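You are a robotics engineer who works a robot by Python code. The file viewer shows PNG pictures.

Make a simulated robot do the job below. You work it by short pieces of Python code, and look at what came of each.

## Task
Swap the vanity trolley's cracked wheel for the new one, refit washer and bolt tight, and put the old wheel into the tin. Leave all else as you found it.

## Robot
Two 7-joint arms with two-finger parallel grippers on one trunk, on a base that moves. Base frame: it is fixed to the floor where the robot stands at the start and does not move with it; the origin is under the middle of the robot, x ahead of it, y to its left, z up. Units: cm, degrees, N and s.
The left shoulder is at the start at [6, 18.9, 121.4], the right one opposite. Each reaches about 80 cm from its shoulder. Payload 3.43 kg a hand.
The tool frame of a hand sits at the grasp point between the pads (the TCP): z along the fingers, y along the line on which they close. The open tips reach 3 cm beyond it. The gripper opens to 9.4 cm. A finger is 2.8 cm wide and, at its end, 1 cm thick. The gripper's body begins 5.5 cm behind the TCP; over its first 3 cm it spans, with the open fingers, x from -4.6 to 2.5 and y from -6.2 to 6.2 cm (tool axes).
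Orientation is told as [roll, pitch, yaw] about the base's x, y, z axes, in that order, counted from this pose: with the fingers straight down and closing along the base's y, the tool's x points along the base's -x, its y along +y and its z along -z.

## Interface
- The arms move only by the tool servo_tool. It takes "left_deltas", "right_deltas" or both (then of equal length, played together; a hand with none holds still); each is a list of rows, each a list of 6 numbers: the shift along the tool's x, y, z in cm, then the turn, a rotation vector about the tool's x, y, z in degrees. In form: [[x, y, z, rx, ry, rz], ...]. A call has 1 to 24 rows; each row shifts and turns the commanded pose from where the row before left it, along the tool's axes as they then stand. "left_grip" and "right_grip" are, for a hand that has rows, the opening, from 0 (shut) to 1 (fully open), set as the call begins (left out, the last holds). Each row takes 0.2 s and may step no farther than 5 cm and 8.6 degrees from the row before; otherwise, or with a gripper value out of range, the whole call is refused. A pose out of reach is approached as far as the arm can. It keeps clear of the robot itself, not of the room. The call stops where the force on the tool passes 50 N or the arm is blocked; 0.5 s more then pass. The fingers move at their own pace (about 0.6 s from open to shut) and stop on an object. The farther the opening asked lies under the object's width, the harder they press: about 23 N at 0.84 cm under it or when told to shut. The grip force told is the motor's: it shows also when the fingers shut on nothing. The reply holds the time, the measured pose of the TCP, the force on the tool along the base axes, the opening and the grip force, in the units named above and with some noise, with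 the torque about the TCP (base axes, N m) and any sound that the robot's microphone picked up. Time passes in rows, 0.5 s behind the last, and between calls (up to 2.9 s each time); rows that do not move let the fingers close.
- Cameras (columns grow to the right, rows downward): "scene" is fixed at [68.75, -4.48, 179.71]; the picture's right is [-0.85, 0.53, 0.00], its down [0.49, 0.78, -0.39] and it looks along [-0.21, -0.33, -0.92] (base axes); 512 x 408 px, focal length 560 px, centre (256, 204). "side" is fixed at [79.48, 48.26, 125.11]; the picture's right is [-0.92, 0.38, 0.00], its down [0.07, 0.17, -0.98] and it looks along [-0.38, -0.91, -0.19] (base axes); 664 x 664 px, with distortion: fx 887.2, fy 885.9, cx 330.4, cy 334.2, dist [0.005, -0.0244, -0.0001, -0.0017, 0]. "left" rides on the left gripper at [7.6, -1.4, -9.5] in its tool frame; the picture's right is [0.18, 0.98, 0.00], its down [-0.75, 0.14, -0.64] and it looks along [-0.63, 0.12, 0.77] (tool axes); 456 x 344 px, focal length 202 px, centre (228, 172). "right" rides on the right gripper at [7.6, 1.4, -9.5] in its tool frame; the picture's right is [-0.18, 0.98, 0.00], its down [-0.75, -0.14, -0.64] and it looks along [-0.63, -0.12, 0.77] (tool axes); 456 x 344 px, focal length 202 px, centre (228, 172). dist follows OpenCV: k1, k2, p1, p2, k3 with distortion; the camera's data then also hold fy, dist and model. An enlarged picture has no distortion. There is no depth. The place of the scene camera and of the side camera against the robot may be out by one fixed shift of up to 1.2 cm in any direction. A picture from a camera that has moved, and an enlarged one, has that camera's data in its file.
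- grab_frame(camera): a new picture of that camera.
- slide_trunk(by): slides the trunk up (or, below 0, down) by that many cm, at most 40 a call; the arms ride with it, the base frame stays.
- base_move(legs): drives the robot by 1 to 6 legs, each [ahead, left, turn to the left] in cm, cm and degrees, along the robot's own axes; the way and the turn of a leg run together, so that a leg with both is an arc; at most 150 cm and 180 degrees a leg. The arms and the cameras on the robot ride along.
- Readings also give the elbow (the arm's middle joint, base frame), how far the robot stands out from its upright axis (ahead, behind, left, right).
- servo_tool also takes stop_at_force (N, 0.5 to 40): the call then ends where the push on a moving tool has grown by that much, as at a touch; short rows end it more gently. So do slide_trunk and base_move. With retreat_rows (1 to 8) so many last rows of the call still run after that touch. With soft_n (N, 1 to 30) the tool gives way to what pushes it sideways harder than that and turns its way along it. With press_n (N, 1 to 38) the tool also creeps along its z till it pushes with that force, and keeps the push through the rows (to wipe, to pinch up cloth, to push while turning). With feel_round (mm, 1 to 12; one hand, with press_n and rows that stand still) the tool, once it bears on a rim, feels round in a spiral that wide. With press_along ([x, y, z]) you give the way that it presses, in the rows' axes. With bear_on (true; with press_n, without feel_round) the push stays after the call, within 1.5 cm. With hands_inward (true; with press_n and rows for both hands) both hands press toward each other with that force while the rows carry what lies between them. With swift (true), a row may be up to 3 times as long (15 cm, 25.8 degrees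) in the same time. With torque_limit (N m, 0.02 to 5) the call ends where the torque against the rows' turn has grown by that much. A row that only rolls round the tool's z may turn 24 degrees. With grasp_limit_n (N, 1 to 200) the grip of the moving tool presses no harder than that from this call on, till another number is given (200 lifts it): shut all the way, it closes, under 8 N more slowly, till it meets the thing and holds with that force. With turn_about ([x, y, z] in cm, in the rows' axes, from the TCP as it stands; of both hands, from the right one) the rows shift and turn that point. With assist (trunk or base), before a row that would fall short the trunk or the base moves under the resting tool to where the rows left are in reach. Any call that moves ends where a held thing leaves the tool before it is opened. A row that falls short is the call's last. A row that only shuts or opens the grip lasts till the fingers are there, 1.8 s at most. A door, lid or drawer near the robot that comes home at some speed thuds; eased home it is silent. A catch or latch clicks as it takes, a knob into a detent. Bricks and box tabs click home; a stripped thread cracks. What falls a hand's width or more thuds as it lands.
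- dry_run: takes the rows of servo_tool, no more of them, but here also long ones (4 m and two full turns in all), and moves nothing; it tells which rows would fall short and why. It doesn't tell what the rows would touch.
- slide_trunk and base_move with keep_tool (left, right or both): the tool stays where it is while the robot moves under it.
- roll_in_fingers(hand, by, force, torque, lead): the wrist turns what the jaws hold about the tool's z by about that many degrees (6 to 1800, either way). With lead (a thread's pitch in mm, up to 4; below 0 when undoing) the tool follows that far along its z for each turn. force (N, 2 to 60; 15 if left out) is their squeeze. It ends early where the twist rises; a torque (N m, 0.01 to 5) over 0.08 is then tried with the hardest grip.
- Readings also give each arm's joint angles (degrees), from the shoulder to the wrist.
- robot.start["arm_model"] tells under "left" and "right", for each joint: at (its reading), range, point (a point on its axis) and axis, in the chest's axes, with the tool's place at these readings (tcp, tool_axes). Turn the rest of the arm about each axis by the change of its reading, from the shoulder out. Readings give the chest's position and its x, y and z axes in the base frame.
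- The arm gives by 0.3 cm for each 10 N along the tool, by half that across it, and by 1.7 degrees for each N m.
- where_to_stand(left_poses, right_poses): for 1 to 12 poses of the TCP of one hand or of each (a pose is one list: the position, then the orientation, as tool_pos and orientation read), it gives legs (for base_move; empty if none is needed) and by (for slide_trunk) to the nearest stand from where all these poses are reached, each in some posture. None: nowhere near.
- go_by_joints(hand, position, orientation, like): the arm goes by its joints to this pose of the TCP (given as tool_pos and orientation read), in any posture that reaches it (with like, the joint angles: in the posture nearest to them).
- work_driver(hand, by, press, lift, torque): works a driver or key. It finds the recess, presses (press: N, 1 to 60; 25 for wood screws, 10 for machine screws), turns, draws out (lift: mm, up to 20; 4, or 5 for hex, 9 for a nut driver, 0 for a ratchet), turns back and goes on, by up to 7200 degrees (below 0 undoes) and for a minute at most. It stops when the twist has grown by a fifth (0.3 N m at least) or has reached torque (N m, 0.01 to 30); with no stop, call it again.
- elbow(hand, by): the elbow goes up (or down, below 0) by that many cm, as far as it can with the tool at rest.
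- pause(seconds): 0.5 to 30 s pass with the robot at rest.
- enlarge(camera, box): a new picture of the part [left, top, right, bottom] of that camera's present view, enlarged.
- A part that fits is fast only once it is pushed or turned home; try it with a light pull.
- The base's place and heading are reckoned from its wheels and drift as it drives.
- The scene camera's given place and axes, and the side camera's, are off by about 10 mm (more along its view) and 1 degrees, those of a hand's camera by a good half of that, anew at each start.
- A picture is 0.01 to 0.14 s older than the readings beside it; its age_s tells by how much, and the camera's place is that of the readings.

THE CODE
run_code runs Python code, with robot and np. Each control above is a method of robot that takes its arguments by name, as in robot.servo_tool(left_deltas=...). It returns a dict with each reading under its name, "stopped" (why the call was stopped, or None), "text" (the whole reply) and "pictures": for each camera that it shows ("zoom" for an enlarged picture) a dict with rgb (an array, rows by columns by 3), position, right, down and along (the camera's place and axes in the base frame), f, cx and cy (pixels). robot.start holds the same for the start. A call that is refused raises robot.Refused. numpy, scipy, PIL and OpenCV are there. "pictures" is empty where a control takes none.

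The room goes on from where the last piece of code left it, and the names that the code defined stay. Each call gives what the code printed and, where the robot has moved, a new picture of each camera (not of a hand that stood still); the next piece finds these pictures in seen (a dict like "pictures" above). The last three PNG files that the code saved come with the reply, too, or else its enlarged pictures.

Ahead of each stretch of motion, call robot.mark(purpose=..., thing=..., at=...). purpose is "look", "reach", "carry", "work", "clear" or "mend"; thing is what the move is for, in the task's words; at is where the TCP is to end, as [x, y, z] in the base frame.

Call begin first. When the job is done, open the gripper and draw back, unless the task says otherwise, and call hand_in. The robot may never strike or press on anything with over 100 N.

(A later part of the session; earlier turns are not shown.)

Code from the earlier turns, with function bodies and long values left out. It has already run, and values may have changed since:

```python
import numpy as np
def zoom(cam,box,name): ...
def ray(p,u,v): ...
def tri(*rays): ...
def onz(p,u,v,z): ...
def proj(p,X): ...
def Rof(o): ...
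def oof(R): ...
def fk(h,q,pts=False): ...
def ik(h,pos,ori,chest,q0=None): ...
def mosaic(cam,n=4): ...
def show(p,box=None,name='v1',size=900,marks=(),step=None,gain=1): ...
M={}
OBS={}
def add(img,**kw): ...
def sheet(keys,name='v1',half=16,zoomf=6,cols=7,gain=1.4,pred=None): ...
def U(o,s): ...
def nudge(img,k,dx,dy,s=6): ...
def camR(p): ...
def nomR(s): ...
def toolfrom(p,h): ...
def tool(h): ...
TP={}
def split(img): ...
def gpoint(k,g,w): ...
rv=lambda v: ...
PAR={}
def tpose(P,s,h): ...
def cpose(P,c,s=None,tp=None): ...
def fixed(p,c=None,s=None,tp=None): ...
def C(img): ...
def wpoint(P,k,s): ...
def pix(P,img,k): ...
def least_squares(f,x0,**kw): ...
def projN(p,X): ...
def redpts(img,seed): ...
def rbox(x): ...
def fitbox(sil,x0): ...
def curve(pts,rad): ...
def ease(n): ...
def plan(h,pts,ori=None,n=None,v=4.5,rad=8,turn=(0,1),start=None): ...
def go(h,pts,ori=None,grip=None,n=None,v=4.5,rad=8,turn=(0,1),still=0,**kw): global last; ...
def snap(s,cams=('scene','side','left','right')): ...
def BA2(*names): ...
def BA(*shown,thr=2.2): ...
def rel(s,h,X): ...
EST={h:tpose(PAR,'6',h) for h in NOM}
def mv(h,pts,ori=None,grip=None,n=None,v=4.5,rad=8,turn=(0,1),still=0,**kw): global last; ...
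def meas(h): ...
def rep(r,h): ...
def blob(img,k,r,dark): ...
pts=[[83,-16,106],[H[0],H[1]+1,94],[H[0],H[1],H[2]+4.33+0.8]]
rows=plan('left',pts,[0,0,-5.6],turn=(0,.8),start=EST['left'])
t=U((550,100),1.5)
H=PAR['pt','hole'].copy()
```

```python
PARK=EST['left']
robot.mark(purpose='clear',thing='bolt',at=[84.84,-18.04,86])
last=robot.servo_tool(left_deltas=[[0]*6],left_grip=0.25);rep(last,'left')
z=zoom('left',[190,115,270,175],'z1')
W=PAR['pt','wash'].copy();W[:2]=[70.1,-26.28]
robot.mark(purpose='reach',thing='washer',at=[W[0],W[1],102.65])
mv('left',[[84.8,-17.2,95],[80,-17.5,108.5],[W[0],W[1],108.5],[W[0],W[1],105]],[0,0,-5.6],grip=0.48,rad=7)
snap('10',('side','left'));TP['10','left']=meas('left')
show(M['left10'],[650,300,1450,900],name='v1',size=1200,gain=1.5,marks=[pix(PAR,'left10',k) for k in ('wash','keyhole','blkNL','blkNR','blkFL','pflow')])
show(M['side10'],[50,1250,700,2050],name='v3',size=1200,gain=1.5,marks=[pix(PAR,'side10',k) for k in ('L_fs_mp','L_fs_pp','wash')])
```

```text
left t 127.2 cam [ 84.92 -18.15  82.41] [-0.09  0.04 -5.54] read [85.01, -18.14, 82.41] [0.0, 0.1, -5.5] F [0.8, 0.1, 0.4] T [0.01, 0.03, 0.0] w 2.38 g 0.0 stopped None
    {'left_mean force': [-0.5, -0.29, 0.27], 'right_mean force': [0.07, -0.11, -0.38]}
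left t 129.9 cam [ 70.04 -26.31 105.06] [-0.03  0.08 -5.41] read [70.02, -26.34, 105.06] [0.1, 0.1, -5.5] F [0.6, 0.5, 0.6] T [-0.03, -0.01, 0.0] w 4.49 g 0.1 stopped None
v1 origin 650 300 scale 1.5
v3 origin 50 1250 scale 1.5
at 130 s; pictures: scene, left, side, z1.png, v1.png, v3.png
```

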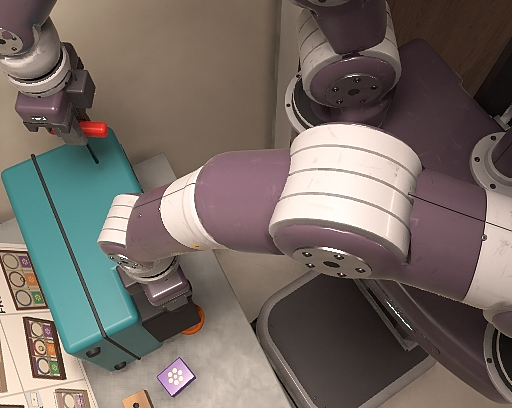

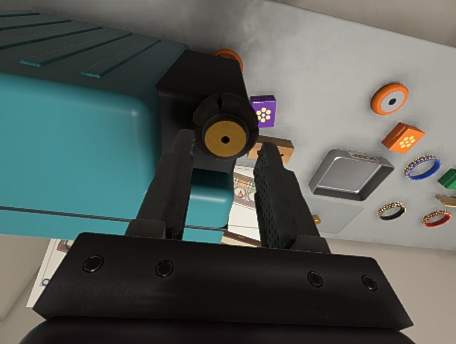

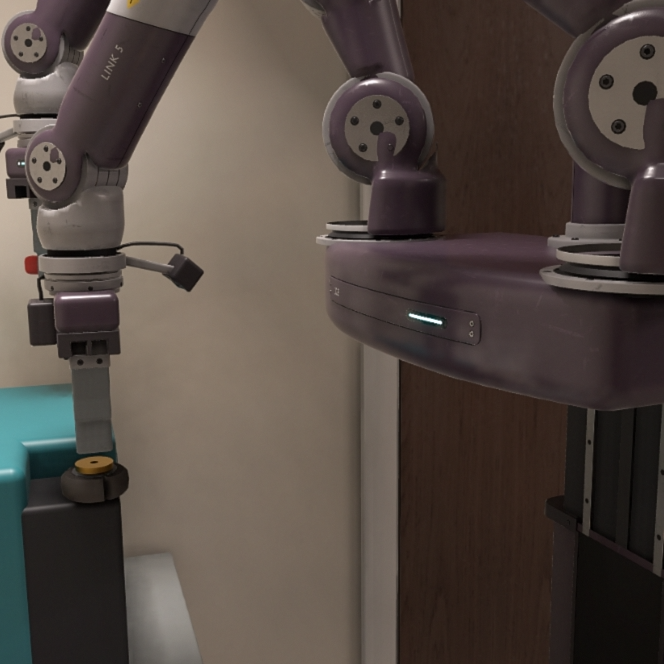

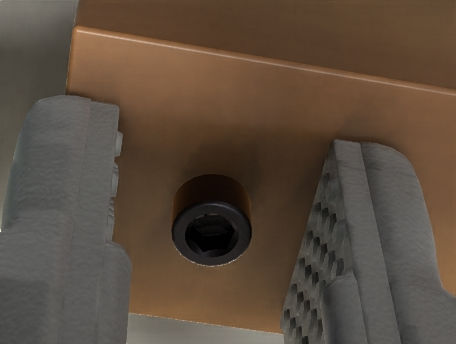

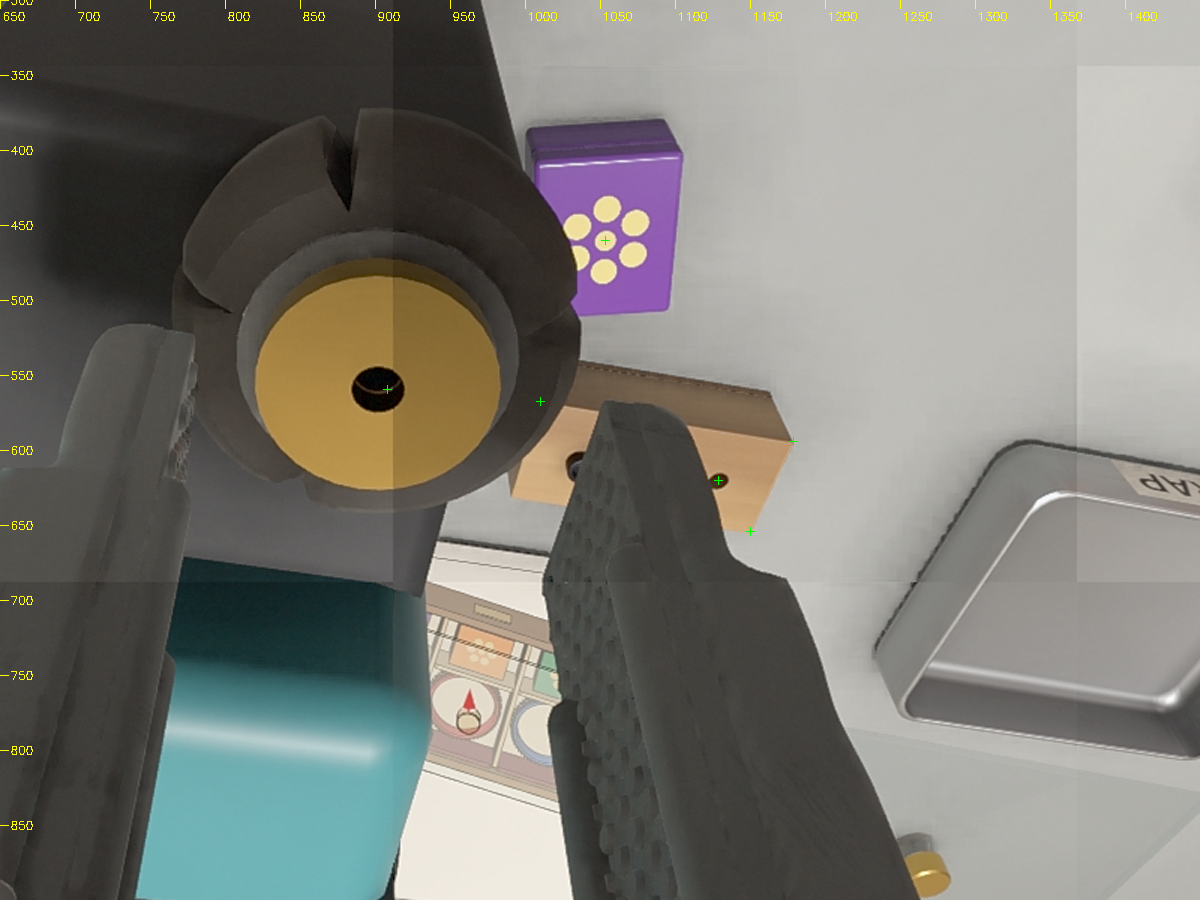

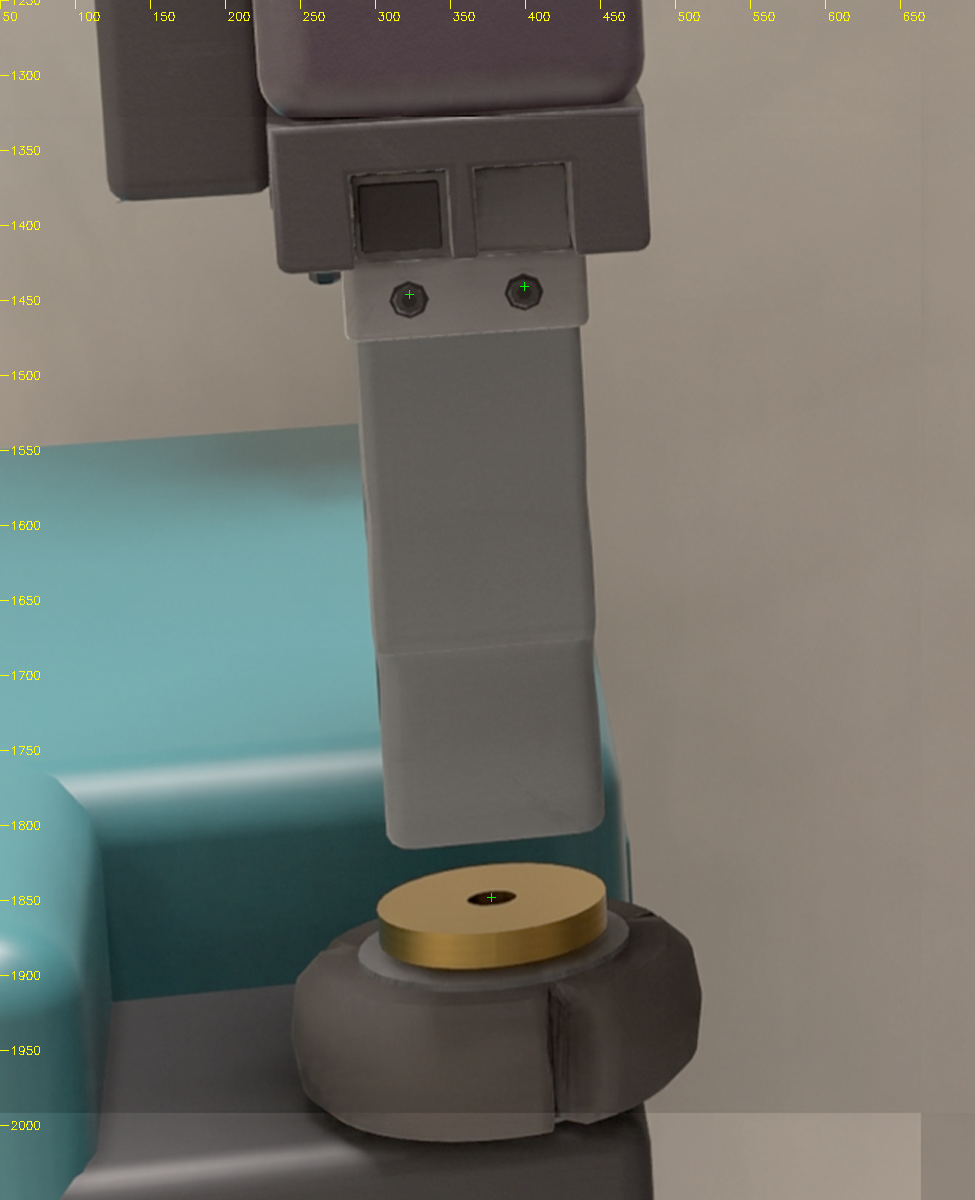

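```python
t=U((50,1250),1.5);add('side10',L_fs_mp=t(409,300),L_fs_pp=t(524,292),wash=t(492,898))
t=U((650,300),1.5);add('left10',wash=t(378,389),pflow=t(605.5,241),keyhole=t(718,481),blkNL=t(793,442),blkFL=t(751,532),neww=(392*4,101*4))
blob('left10','neww',22,True)
BA('wash','bolt','neww')
EST['left']=tpose(PAR,'10','left');W=PAR['pt','wash'].copy();rel('10','left',W)
mv('left',[[W[0],W[1],W[2]+2.5]],[0,0,-5.6],v=1.2,stop_at_force=4)
last=robot.servo_tool(left_deltas=[[0]*6],left_grip=0,grasp_limit_n=15);rep(last,'left')
WGRIP=EST['left']
z=zoom('left',[180,115,280,190],'z1');z=zoom('side',[40,410,150,520],'z2')
```

```text
cost 47.7 n 183
wash [ 70.09 -26.32 100.16]
bolt [ 70.1  -26.31 100.75]
neww [72.91  4.33 78.17]
  res right1 R_pad_mp [-0.82 -3.96]
  res right0 tcorner [-4.31  0.49]
  res right6 bolt2 [0.42 2.49]
true tool [ 70.04 -26.28 105.01] [ 0.02  0.09 -5.46] target-tool (base) [ 0.05 -0.03 -4.85] (tool) [-0.06 -0.03  4.85]
left t 131.3 cam [ 70.19 -26.41 102.61] [-0.13  0.05 -5.46] read [70.25, -26.47, 102.58] [0.0, 0.1, -5.6] F [0.7, -0.1, -0.6] T [-0.01, -0.01, -0.02] w 4.49 g 0.1 stopped None
left t 132.4 cam [ 70.17 -26.52 102.66] [ 0.11 -0.16 -5.85] read [70.27, -26.52, 102.6] [-0.1, -0.2, -5.9] F [0.2, -0.8, 1.2] T [0.0, -0.01, -0.02] w 3.1 g 13.0 stopped None
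    {'left_mean force': [0.26, 0.01, -0.14], 'right_mean force': [0.19, 0.01, -0.41]}
at 132 s; pictures: scene, left, side, z1.png, z2.png
```

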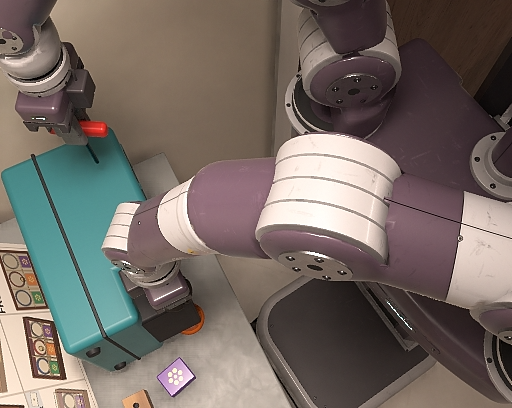

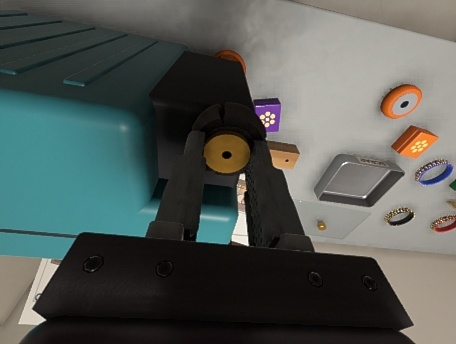

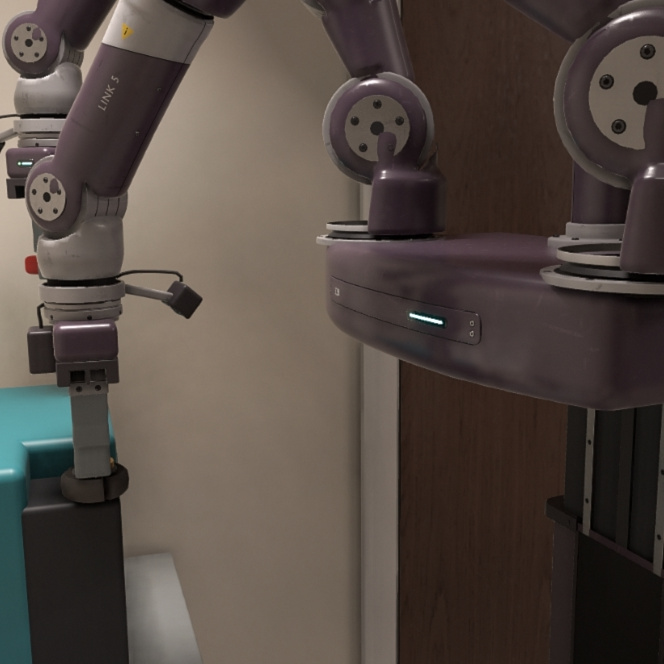

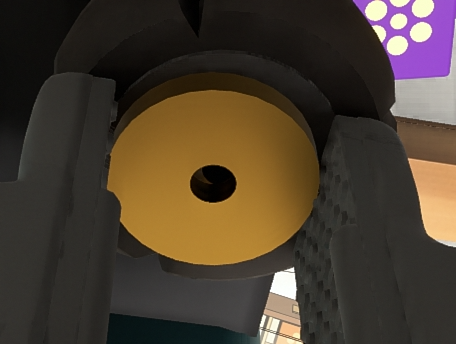

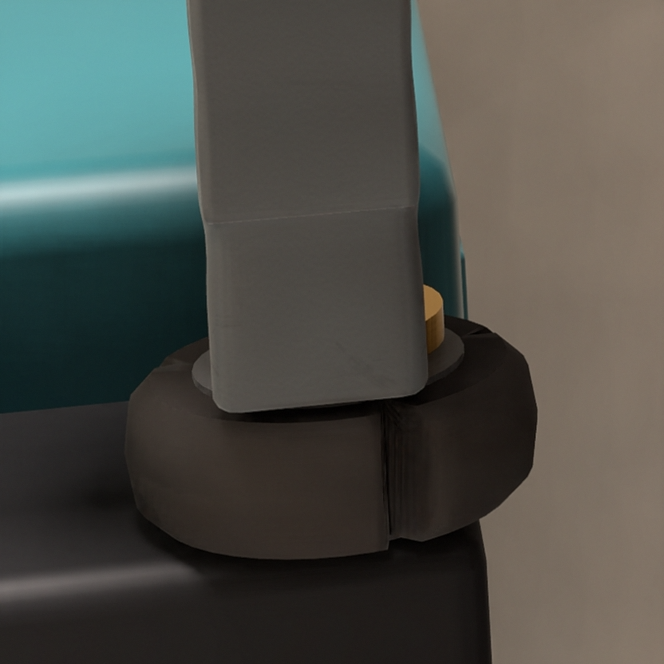

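```python
t=U((550,100),1.5)
for k,uv in (('blkNR',t(413,415)),('blkNL',t(1006,525))):
    print(tri(ray(C('left9'),*uv),(PAR['pt',k],np.array([0,0,1.]))))
EST['left']=meas('left');p=EST['left'][0]
WS=np.array([72,-9.])
robot.mark(purpose='carry',thing='washer',at=[72,-9,78.9])
mv('left',[p+[0,0,4.5],[71.5,-11,105],[*WS,92],[*WS,80.2]],[0,0,-5.6],rad=6)
snap('11',('side','left','right','scene'));TP['11','left']=meas('left')
z=zoom('side',[55,435,135,515],'z1');z=zoom('scene',[146,263,198,315],'z2');z=zoom('right',[115,145,170,187],'z3')
```

```text
(array([ 82.68, -19.8 ,  75.85]), [0.009368859306234836, 0.00936885930622688])
(array([ 83.55, -10.87,  75.94]), [0.013210316369189401, 0.013210316369178063])
left t 135.2 cam [72.13 -8.66 80.19] [-0.16 -0.09 -5.44] read [72.29, -8.56, 80.23] [-0.1, -0.1, -5.6] F [-0.4, 1.1, 0.0] T [0.03, 0.01, 0.04] w 3.1 g 13.3 stopped None
at 135 s; pictures: scene, left, side, z1.png, z2.png, z3.png
```

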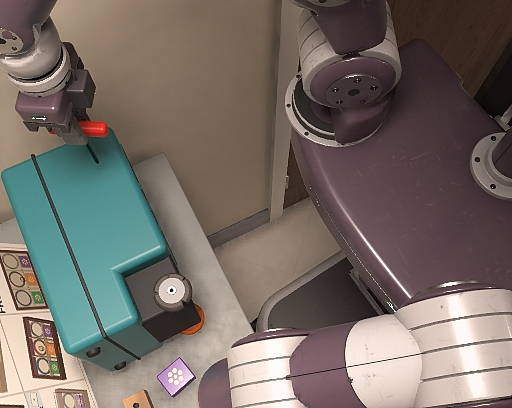

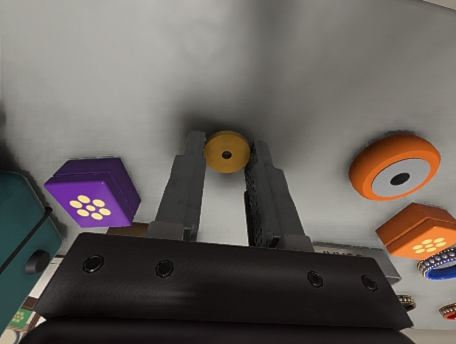

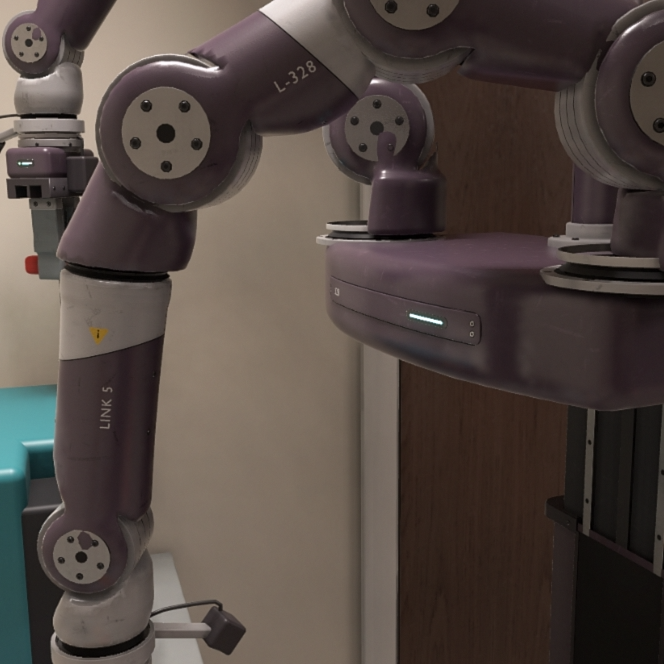

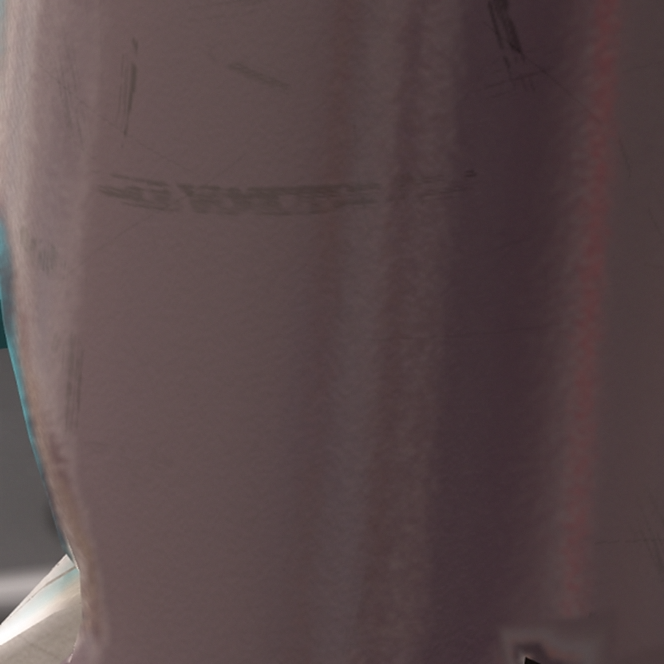

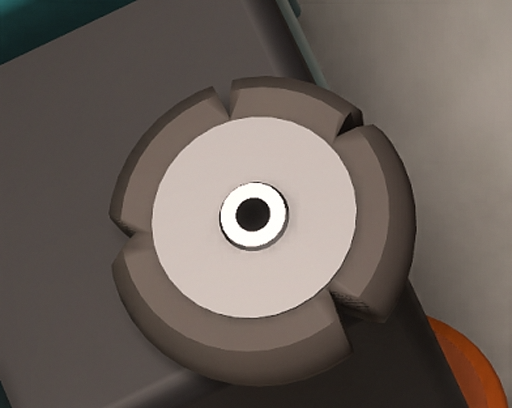

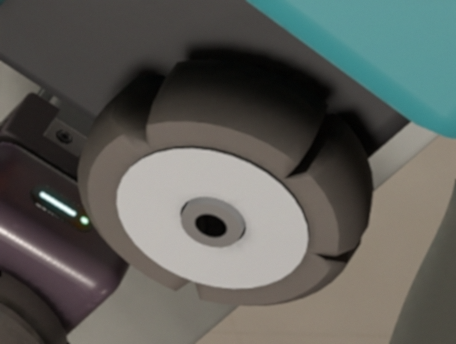

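```python
EST['left']=meas('left');p=EST['left'][0]
mv('left',[[p[0],p[1],78.75]],v=.3,stop_at_force=2.5)
WDOWN=meas('left');print(WDOWN[0])
z=zoom('left',[180,115,280,190],'z1')
```

```text
left t 137.2 cam [72.06 -8.73 78.95] [-0.19 -0.1  -5.4 ] read [72.1, -8.95, 78.89] [-0.1, -0.1, -5.6] F [-0.1, -0.7, -0.2] T [0.04, -0.02, 0.01] w 3.1 g 13.0 stopped stopped in row 7 (left hand): the force on the tool changed by as much as was asked; the commanded pose now lies on the row's line, as far along as the tool got
    {'stopped in row 7 (left hand)': "the force on the tool changed by as much as was asked; the commanded pose now lies on the row's line, as far along as the tool got"}
[72.08 -8.84 78.92]
at 137 s; pictures: scene, left, side, z1.png
```

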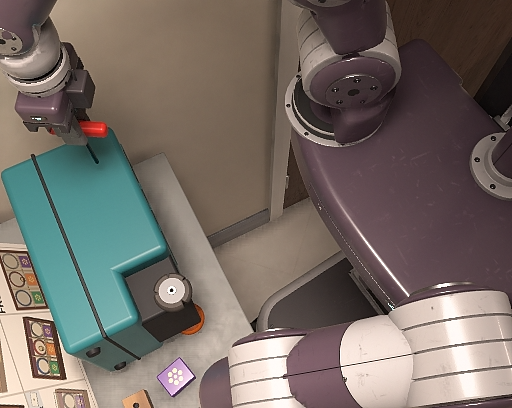

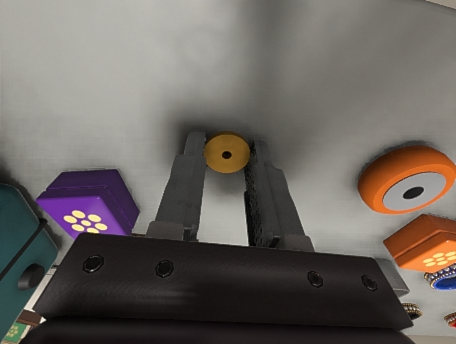

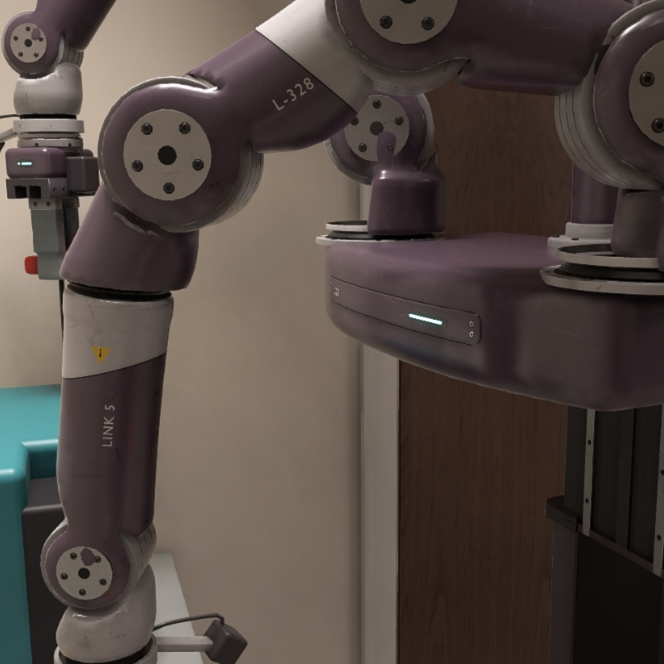

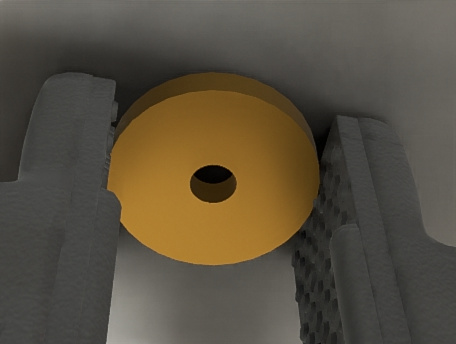

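```python
robot.mark(purpose='clear',thing='washer',at=[72.1,-8.8,83])
last=robot.servo_tool(left_deltas=[[0]*6],left_grip=0.48);rep(last,'left')
zw=zoom('left',[180,115,280,190],'z1');WDOWN2=meas('left')
p=EST['left'][0];AX=np.array([70.1,-26.31])
robot.mark(purpose='reach',thing='cracked wheel',at=[70.1,-26.3,100.6])
mv('left',[[p[0],p[1]-1,94],[71.3,-13,107.5],[*AX,107.5],[*AX,104]],[0,0,-5.6],grip=0.8,rad=7)
snap('12',('side','left'));TP['12','left']=meas('left')
PAR['pt','axle']=np.array([*AX,99.62])
show(M['left12'],[650,300,1450,900],name='v1',size=1200,gain=1.5,marks=[pix(PAR,'left12',k) for k in ('axle','keyhole','blkNL','blkNR','blkFL','pflow')])
show(M['side12'],[50,1300,700,2100],name='v3',size=1200,gain=1.5,marks=[pix(PAR,'side12',k) for k in ('L_fs_mp','L_fs_pp','axle')])
```

```text
left t 138.2 cam [71.88 -8.77 79.04] [-0.13 -0.05 -5.32] read [71.97, -8.98, 79.2] [-0.1, 0.0, -5.6] F [-0.1, -0.4, -0.3] T [0.0, 0.03, -0.02] w 4.5 g 0.1 stopped None
    {'left_mean force': [-0.15, 0.11, -0.07], 'right_mean force': [0.24, -0.26, -0.33]}
left t 141.2 cam [ 69.87 -26.39 104.05] [ 0.    0.13 -5.36] read [70.04, -26.44, 104.0] [-0.1, 0.1, -5.5] F [0.1, 0.2, 1.4] T [0.02, -0.04, 0.01] w 7.5 g 0.1 stopped None
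v1 origin 650 300 scale 1.5
v3 origin 50 1300 scale 1.5
at 141 s; pictures: scene, left, side, z1.png, v1.png, v3.png
```

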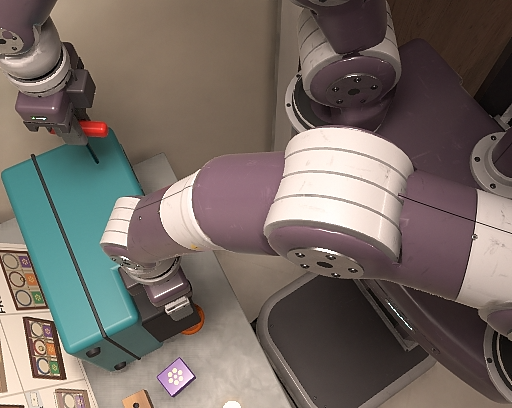

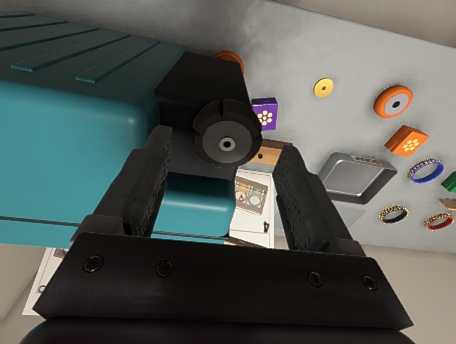

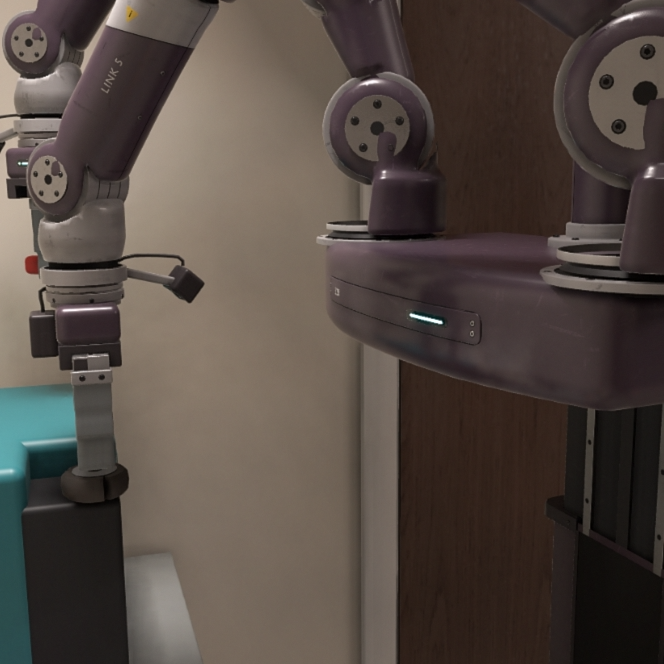

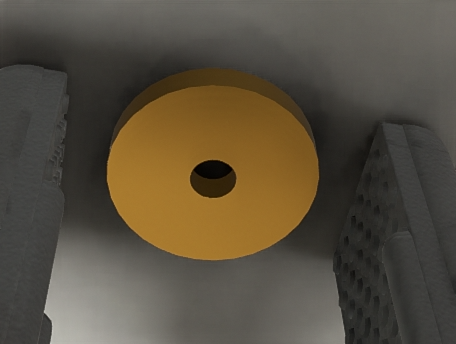

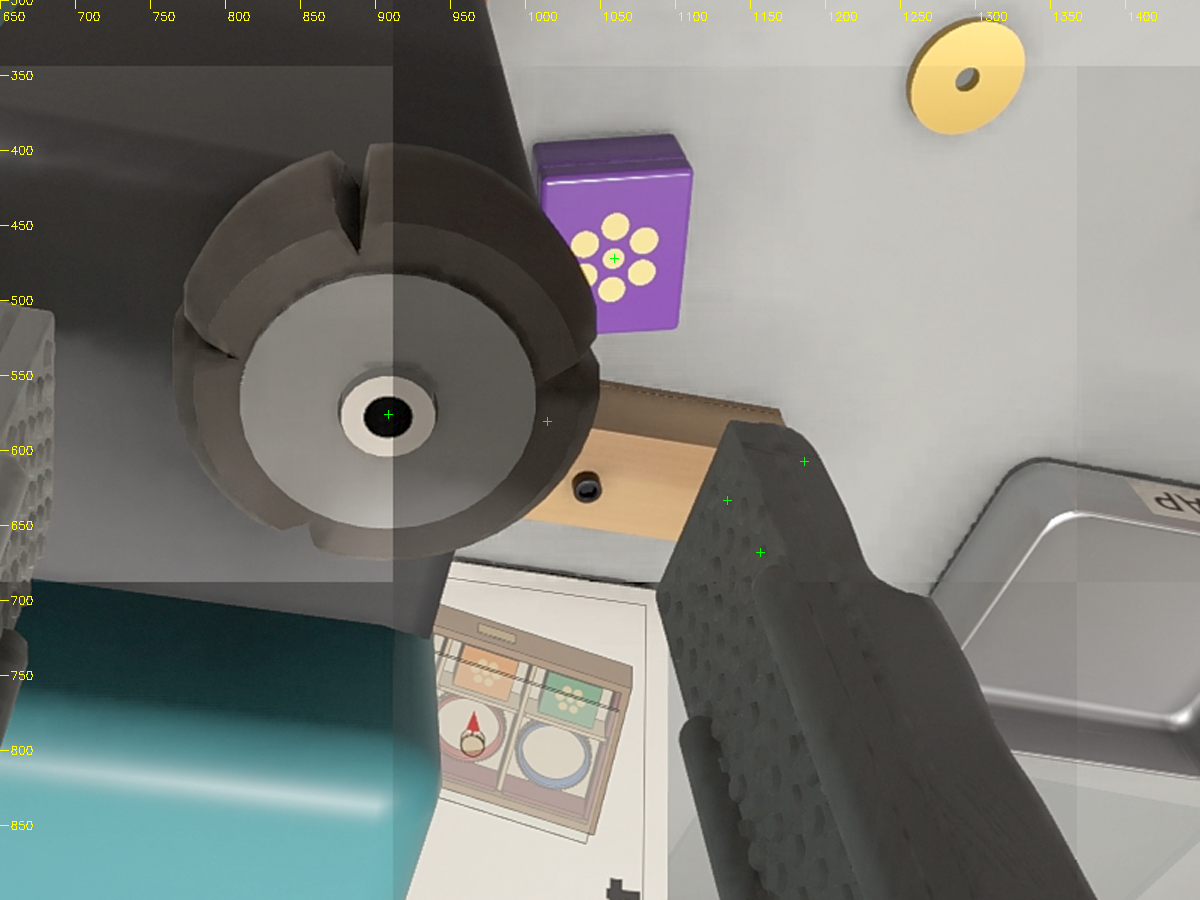

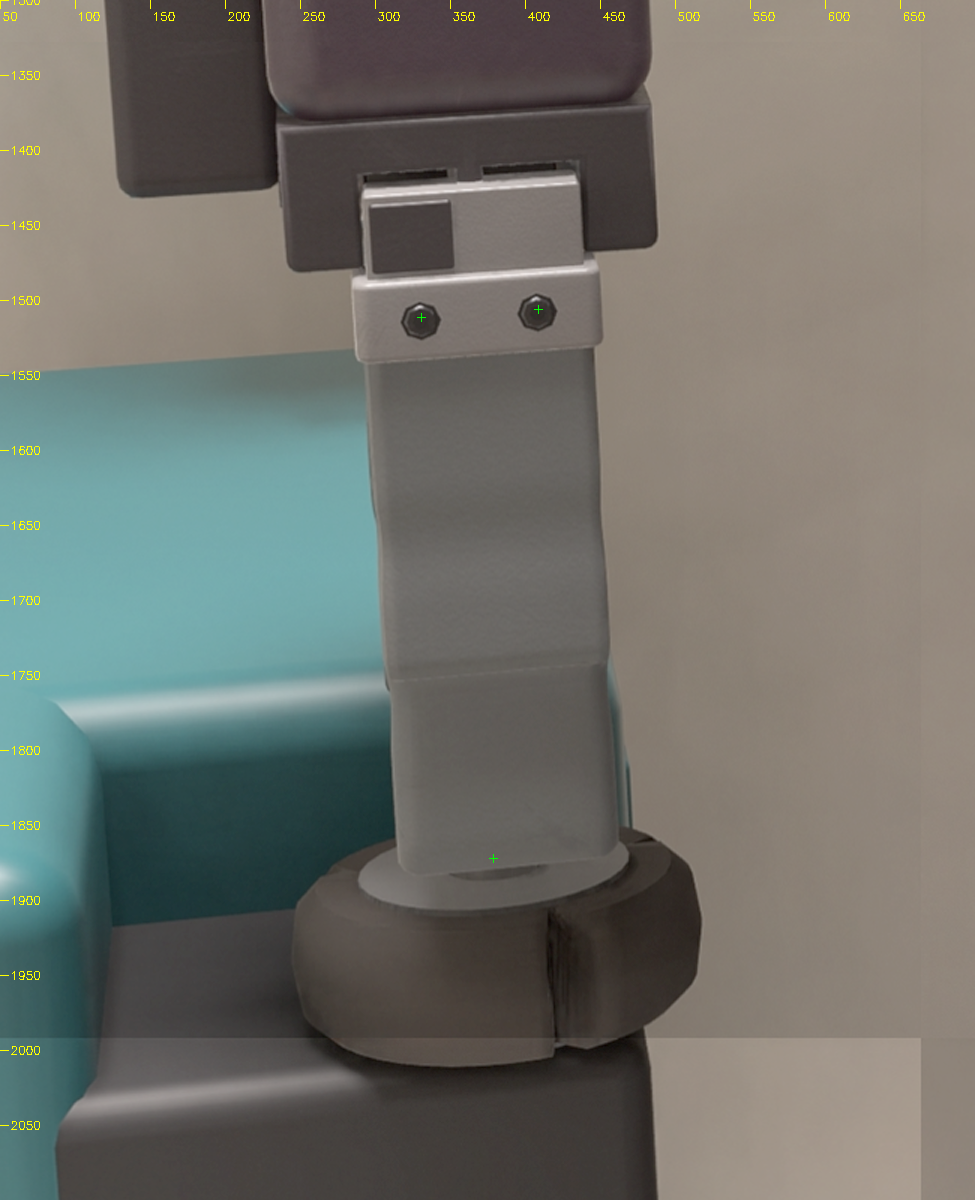

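```python
t=U((50,1300),1.5);add('side12',L_fs_mp=t(420.5,321),L_fs_pp=t(537.5,312.5))
t=U((650,300),1.5);add('left12',axle=t(388,416.5),pflow=t(613.5,258.5),neww=(396.5*4,104.5*4),wtab=t(967.5,79.5))
blob('left12','neww',22,True)
add('scene11',axle=(686.5,1161.5));blob('scene11','axle',12,True)
add('left11',neww=(399.5*4,179*4),pflow=(90*4,208.5*4));blob('left11','neww',60,True);blob('left11','pflow',26,False)
WT=OBS.pop(('left12','wtab'))
BA('axle','neww')
sheet([k for k in OBS if k[0][-2:] in ('11','12')],'v1',half=48,zoomf=2)
EST['left']=tpose(PAR,'12','left');A=PAR['pt','axle'].copy();rel('12','left',A)
print('washer on table',onz(C('left12'),*WT,76.42))
mv('left',[[A[0]-.04,A[1]+.04,100.6]],[0,0,-5.6],v=1.6)
last=robot.servo_tool(left_deltas=[[0]*6],left_grip=0,grasp_limit_n=20);rep(last,'left')
OLDGRIP=meas('left');zo=zoom('left',[160,100,300,205],'z1')
robot.mark(purpose='carry',thing='cracked wheel',at=[89.7,5.4,79.5])
p=EST['left'][0]
mv('left',[p+[0,0,3.6]],v=.8,stop_at_force=12)
z=zoom('side',[40,400,160,520],'z2')
```

```text
cost 48.1 n 191
axle [ 70.11 -26.31  99.65]
neww [72.9   4.33 78.16]
  res right1 R_pad_mp [-0.81 -3.95]
  res right0 tcorner [-4.35  0.54]
  res right6 bolt2 [0.41 2.45]
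true tool [ 69.97 -26.4  103.99] [-0.01  0.12 -5.42] target-tool (base) [ 0.14  0.1  -4.34] (tool) [-0.14  0.11  4.34]
washer on table [71.76 -8.84 76.42]
left t 142.4 cam [ 70.13 -26.2  100.67] [ 0.07  0.1  -5.95] read [70.11, -26.17, 100.73] [0.0, 0.1, -5.9] F [-0.1, -0.7, 0.3] T [-0.03, -0.01, 0.01] w 7.5 g 0.2 stopped None
left t 143.1 cam [ 70.1  -26.34 100.69] [ 0.1   0.28 -5.97] read [70.07, -26.18, 100.76] [0.1, 0.3, -6.0] F [-1.1, -1.9, 0.0] T [-0.04, 0.04, 0.0] w 5.71 g 14.6 stopped None
    {'left_mean force': [-0.37, -0.05, 0.14], 'right_mean force': [0.0, 0.05, -0.47]}
left t 145.1 cam [ 70.2  -26.15 104.12] [ 0.01  0.27 -5.89] read [70.17, -26.17, 104.12] [0.1, 0.3, -6.0] F [-0.5, -0.1, -0.4] T [0.02, 0.0, 0.0] w 5.73 g 17.7 stopped None
at 145 s; pictures: scene, left, side, v1.png, z1.png, z2.png
```

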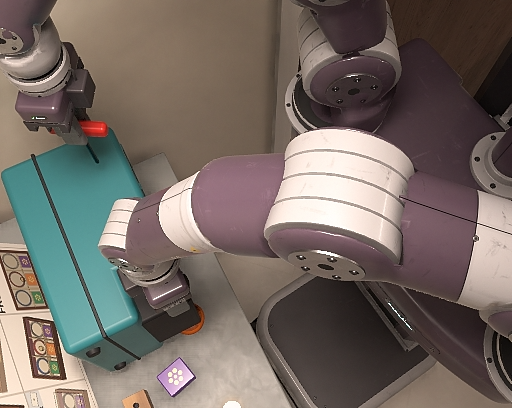

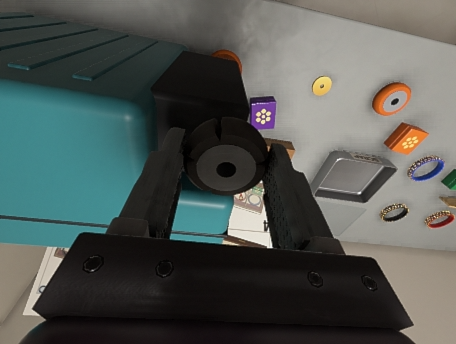

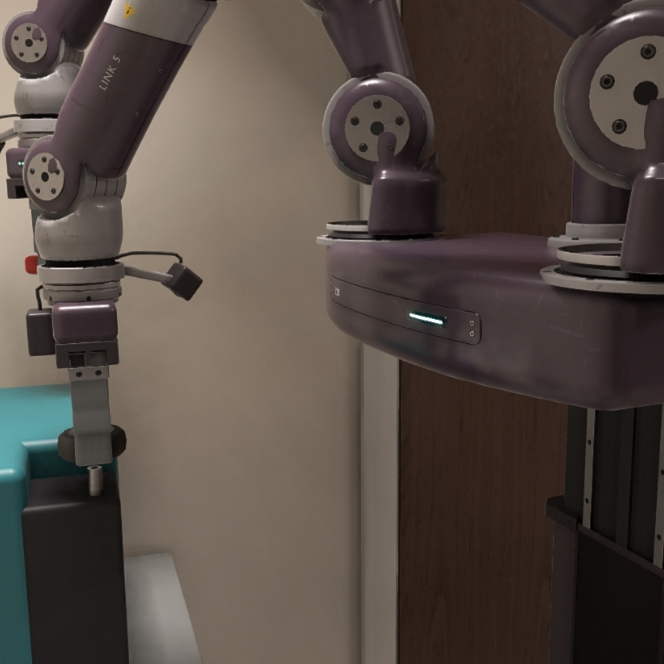

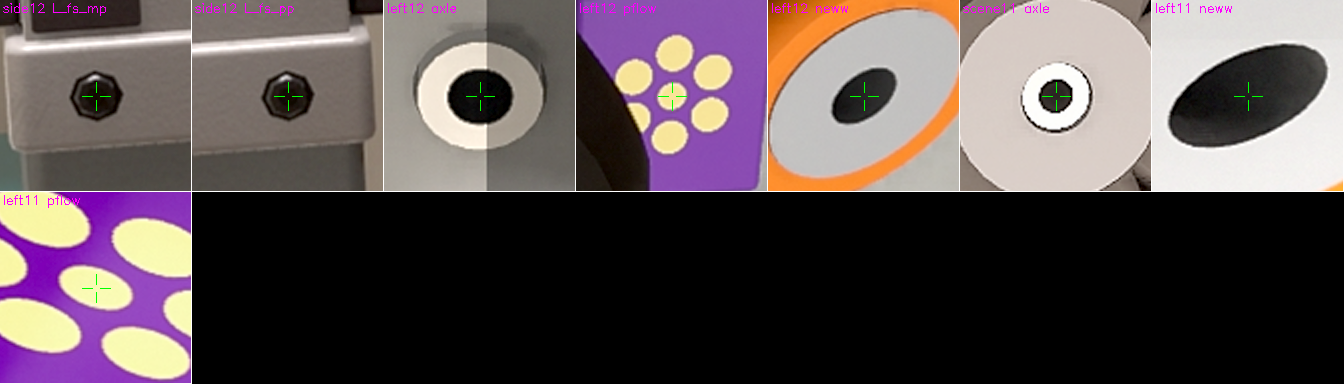

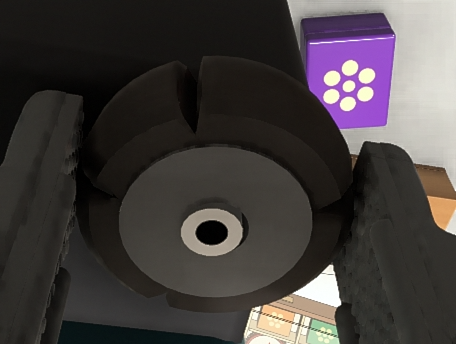

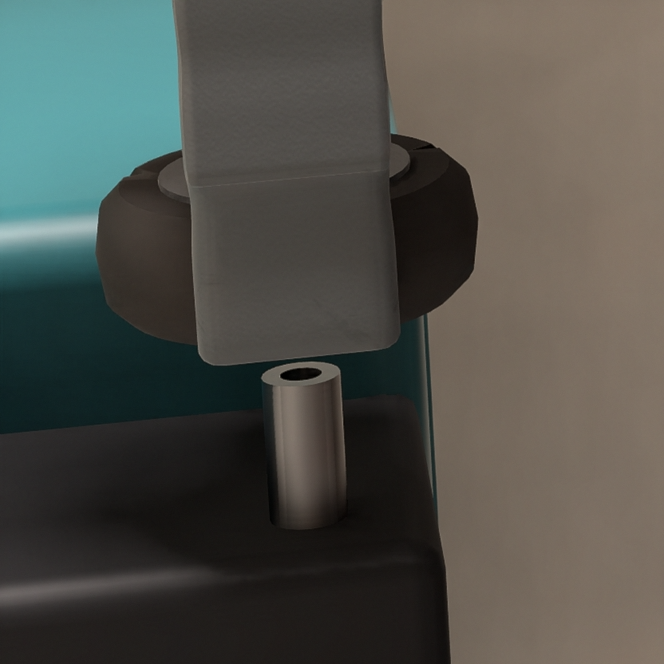

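```python
snap('13',('side',))
add('side13',axle=((40+301/5.5333)*4,(400+374/5.5333)*4))
EST['left']=meas('left');p=EST['left'][0]
pts=[p+[1,5,1.5],[86,3,98],[89.9,5.4,89],[89.9,5.4,80.6]]
rows=plan('left',pts[:-1]+[[89.9,5.4,79.0]],[0,0,-5.6],start=EST['left']);print(len(rows),robot.dry_run(left_deltas=rows)['text'])
print(ik('left',[89.9,5.4,79.3],[0,0,-5.6],last['chest position']))
```

```text
14 every row is in reach
(array([ -1.53, 102.95,  -1.51,  40.31,  -0.07,  38.32,  -4.02]), np.float64(4.2246428248005176e-08))
at 145 s; pictures: scene, side, 750_zoom.png, 751_zoom.png, 752_zoom.png
```

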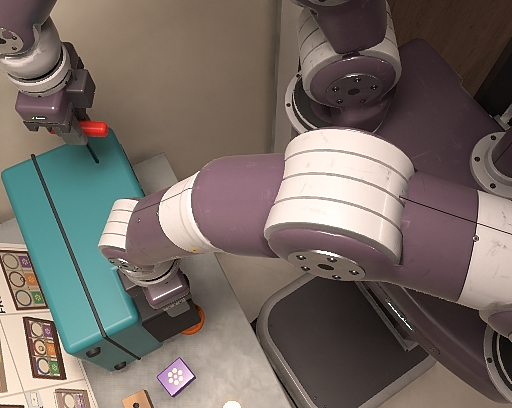

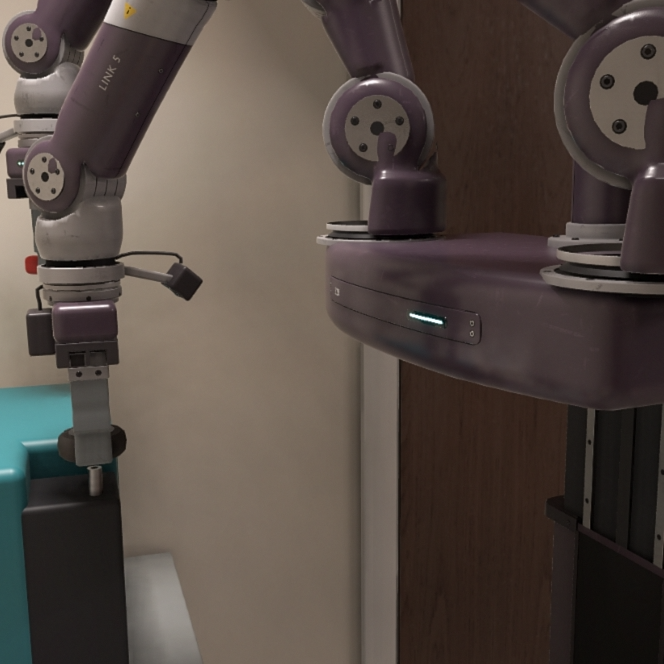

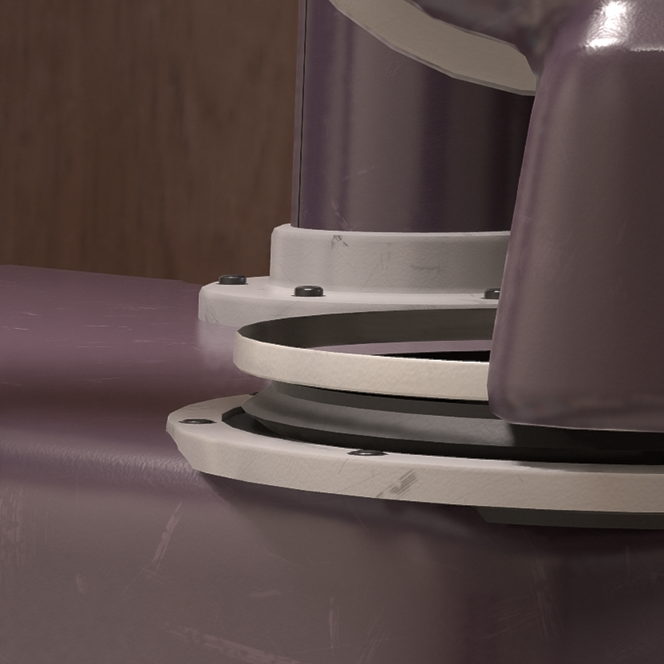

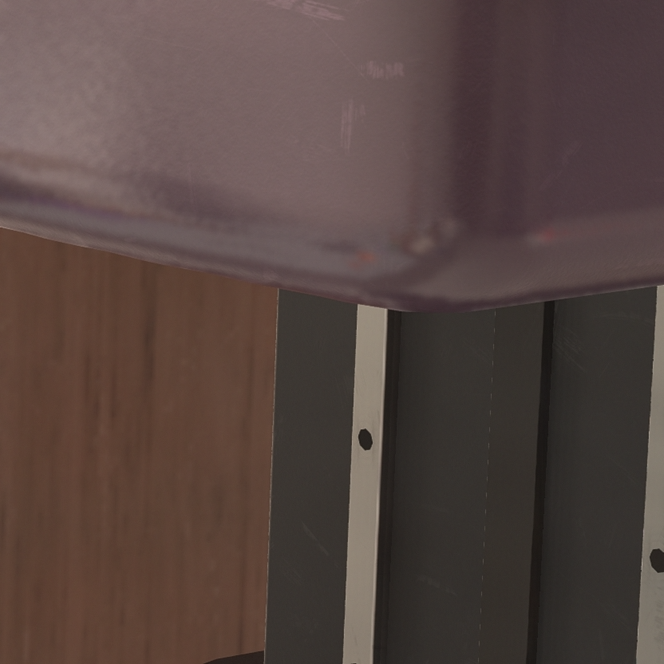

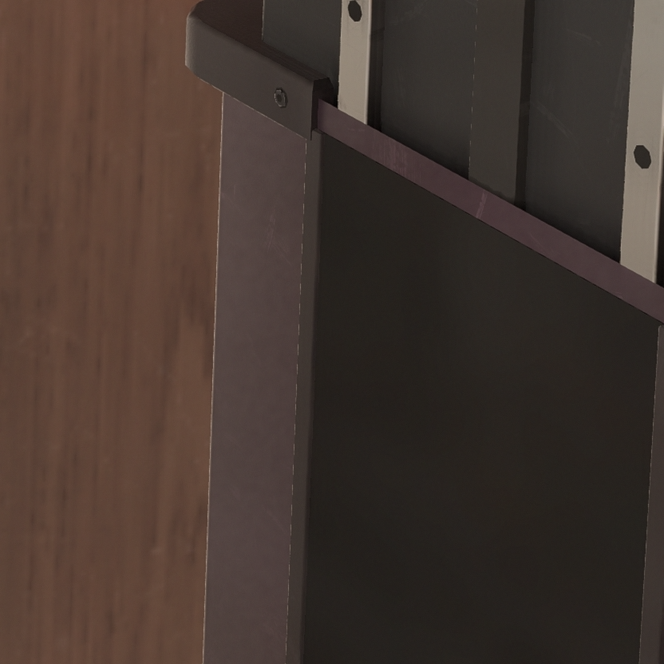

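```python
pts=[p+[1,5,1.5],[86,3,98],[90.2,5.4,89],[90.2,5.4,80.8]]
mv('left',pts,[0,0,-5.6])
EST['left']=meas('left');p=EST['left'][0]
mv('left',[[p[0],p[1],79.1]],v=.4,stop_at_force=3)
```

```text
left t 148.3 cam [90.46  5.41 80.95] [ 0.1  -0.29 -5.41] read [90.4, 5.53, 81.07] [0.2, -0.3, -5.5] F [0.4, 1.2, -0.9] T [0.02, 0.05, 0.03] w 5.73 g 18.3 stopped None
left t 150.0 cam [90.26  5.49 79.66] [ 0.01 -0.18 -5.31] read [90.33, 5.48, 79.75] [0.1, -0.2, -5.4] F [0.3, -0.6, 0.5] T [-0.04, 0.0, 0.03] w 5.73 g 18.2 stopped stopped in row 6 (left hand): the force on the tool changed by as much as was asked; the commanded pose now lies on the row's line, as far along as the tool got
    {'stopped in row 6 (left hand)': "the force on the tool changed by as much as was asked; the commanded pose now lies on the row's line, as far along as the tool got"}
at 150 s; pictures: scene, left, side
```

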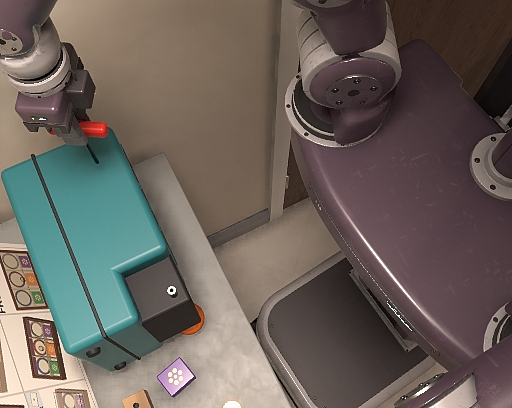

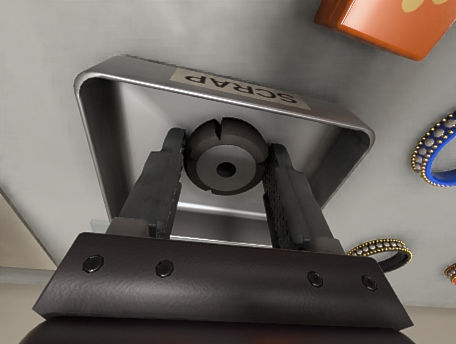

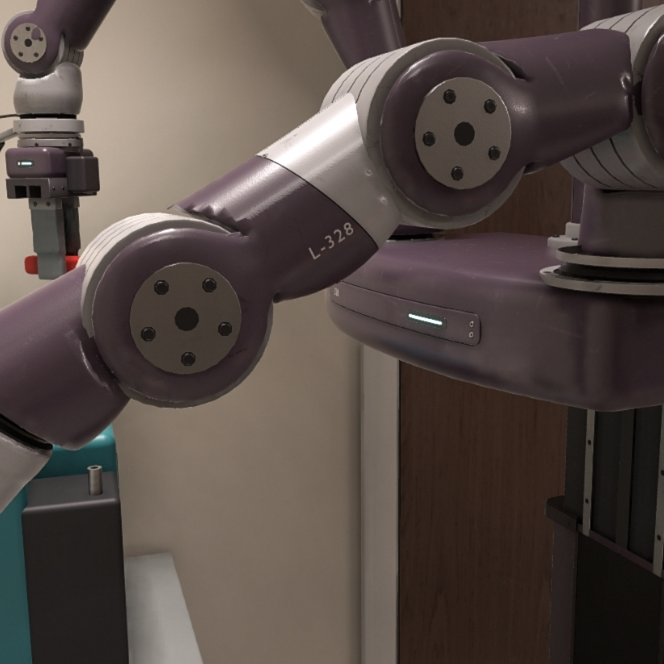

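```python
robot.mark(purpose='clear',thing='old wheel in the tin',at=[90.3,5.5,86])
last=robot.servo_tool(left_deltas=[[0]*6],left_grip=0.8);rep(last,'left')
EST['left']=meas('left');p=EST['left'][0];N=PAR['pt','neww'].copy()
robot.mark(purpose='reach',thing='new wheel',at=[N[0],N[1],79.4])
mv('left',[[p[0],p[1],88],[N[0],N[1],88],[N[0],N[1],82.7]],[0,0,-5.6],rad=4,v=4)
snap('14',('left',));TP['14','left']=meas('left')
show(M['left14'],[300,300,1500,1000],name='v1',size=1200,gain=1.3,marks=[pix(PAR,'left14',k) for k in ('neww','oflow')])
```

```text
left t 151.4 cam [90.03  5.35 79.79] [ 0.05 -0.12 -5.31] read [90.25, 5.33, 79.81] [0.1, -0.2, -5.4] F [-0.2, 0.1, -0.3] T [-0.02, 0.0, -0.01] w 7.51 g 0.0 stopped None
    {'left_mean force': [0.02, -0.17, -0.04], 'right_mean force': [0.12, -0.04, -0.67]}
left t 153.6 cam [72.9   4.32 82.43] [ 0.05  0.05 -5.77] read [73.0, 4.19, 82.55] [0.0, 0.0, -5.7] F [-0.2, -0.6, 1.1] T [-0.02, -0.03, -0.01] w 7.51 g 0.1 stopped None
v1 origin 300 300 scale 1.0
at 154 s; pictures: scene, left, side, v1.png
```

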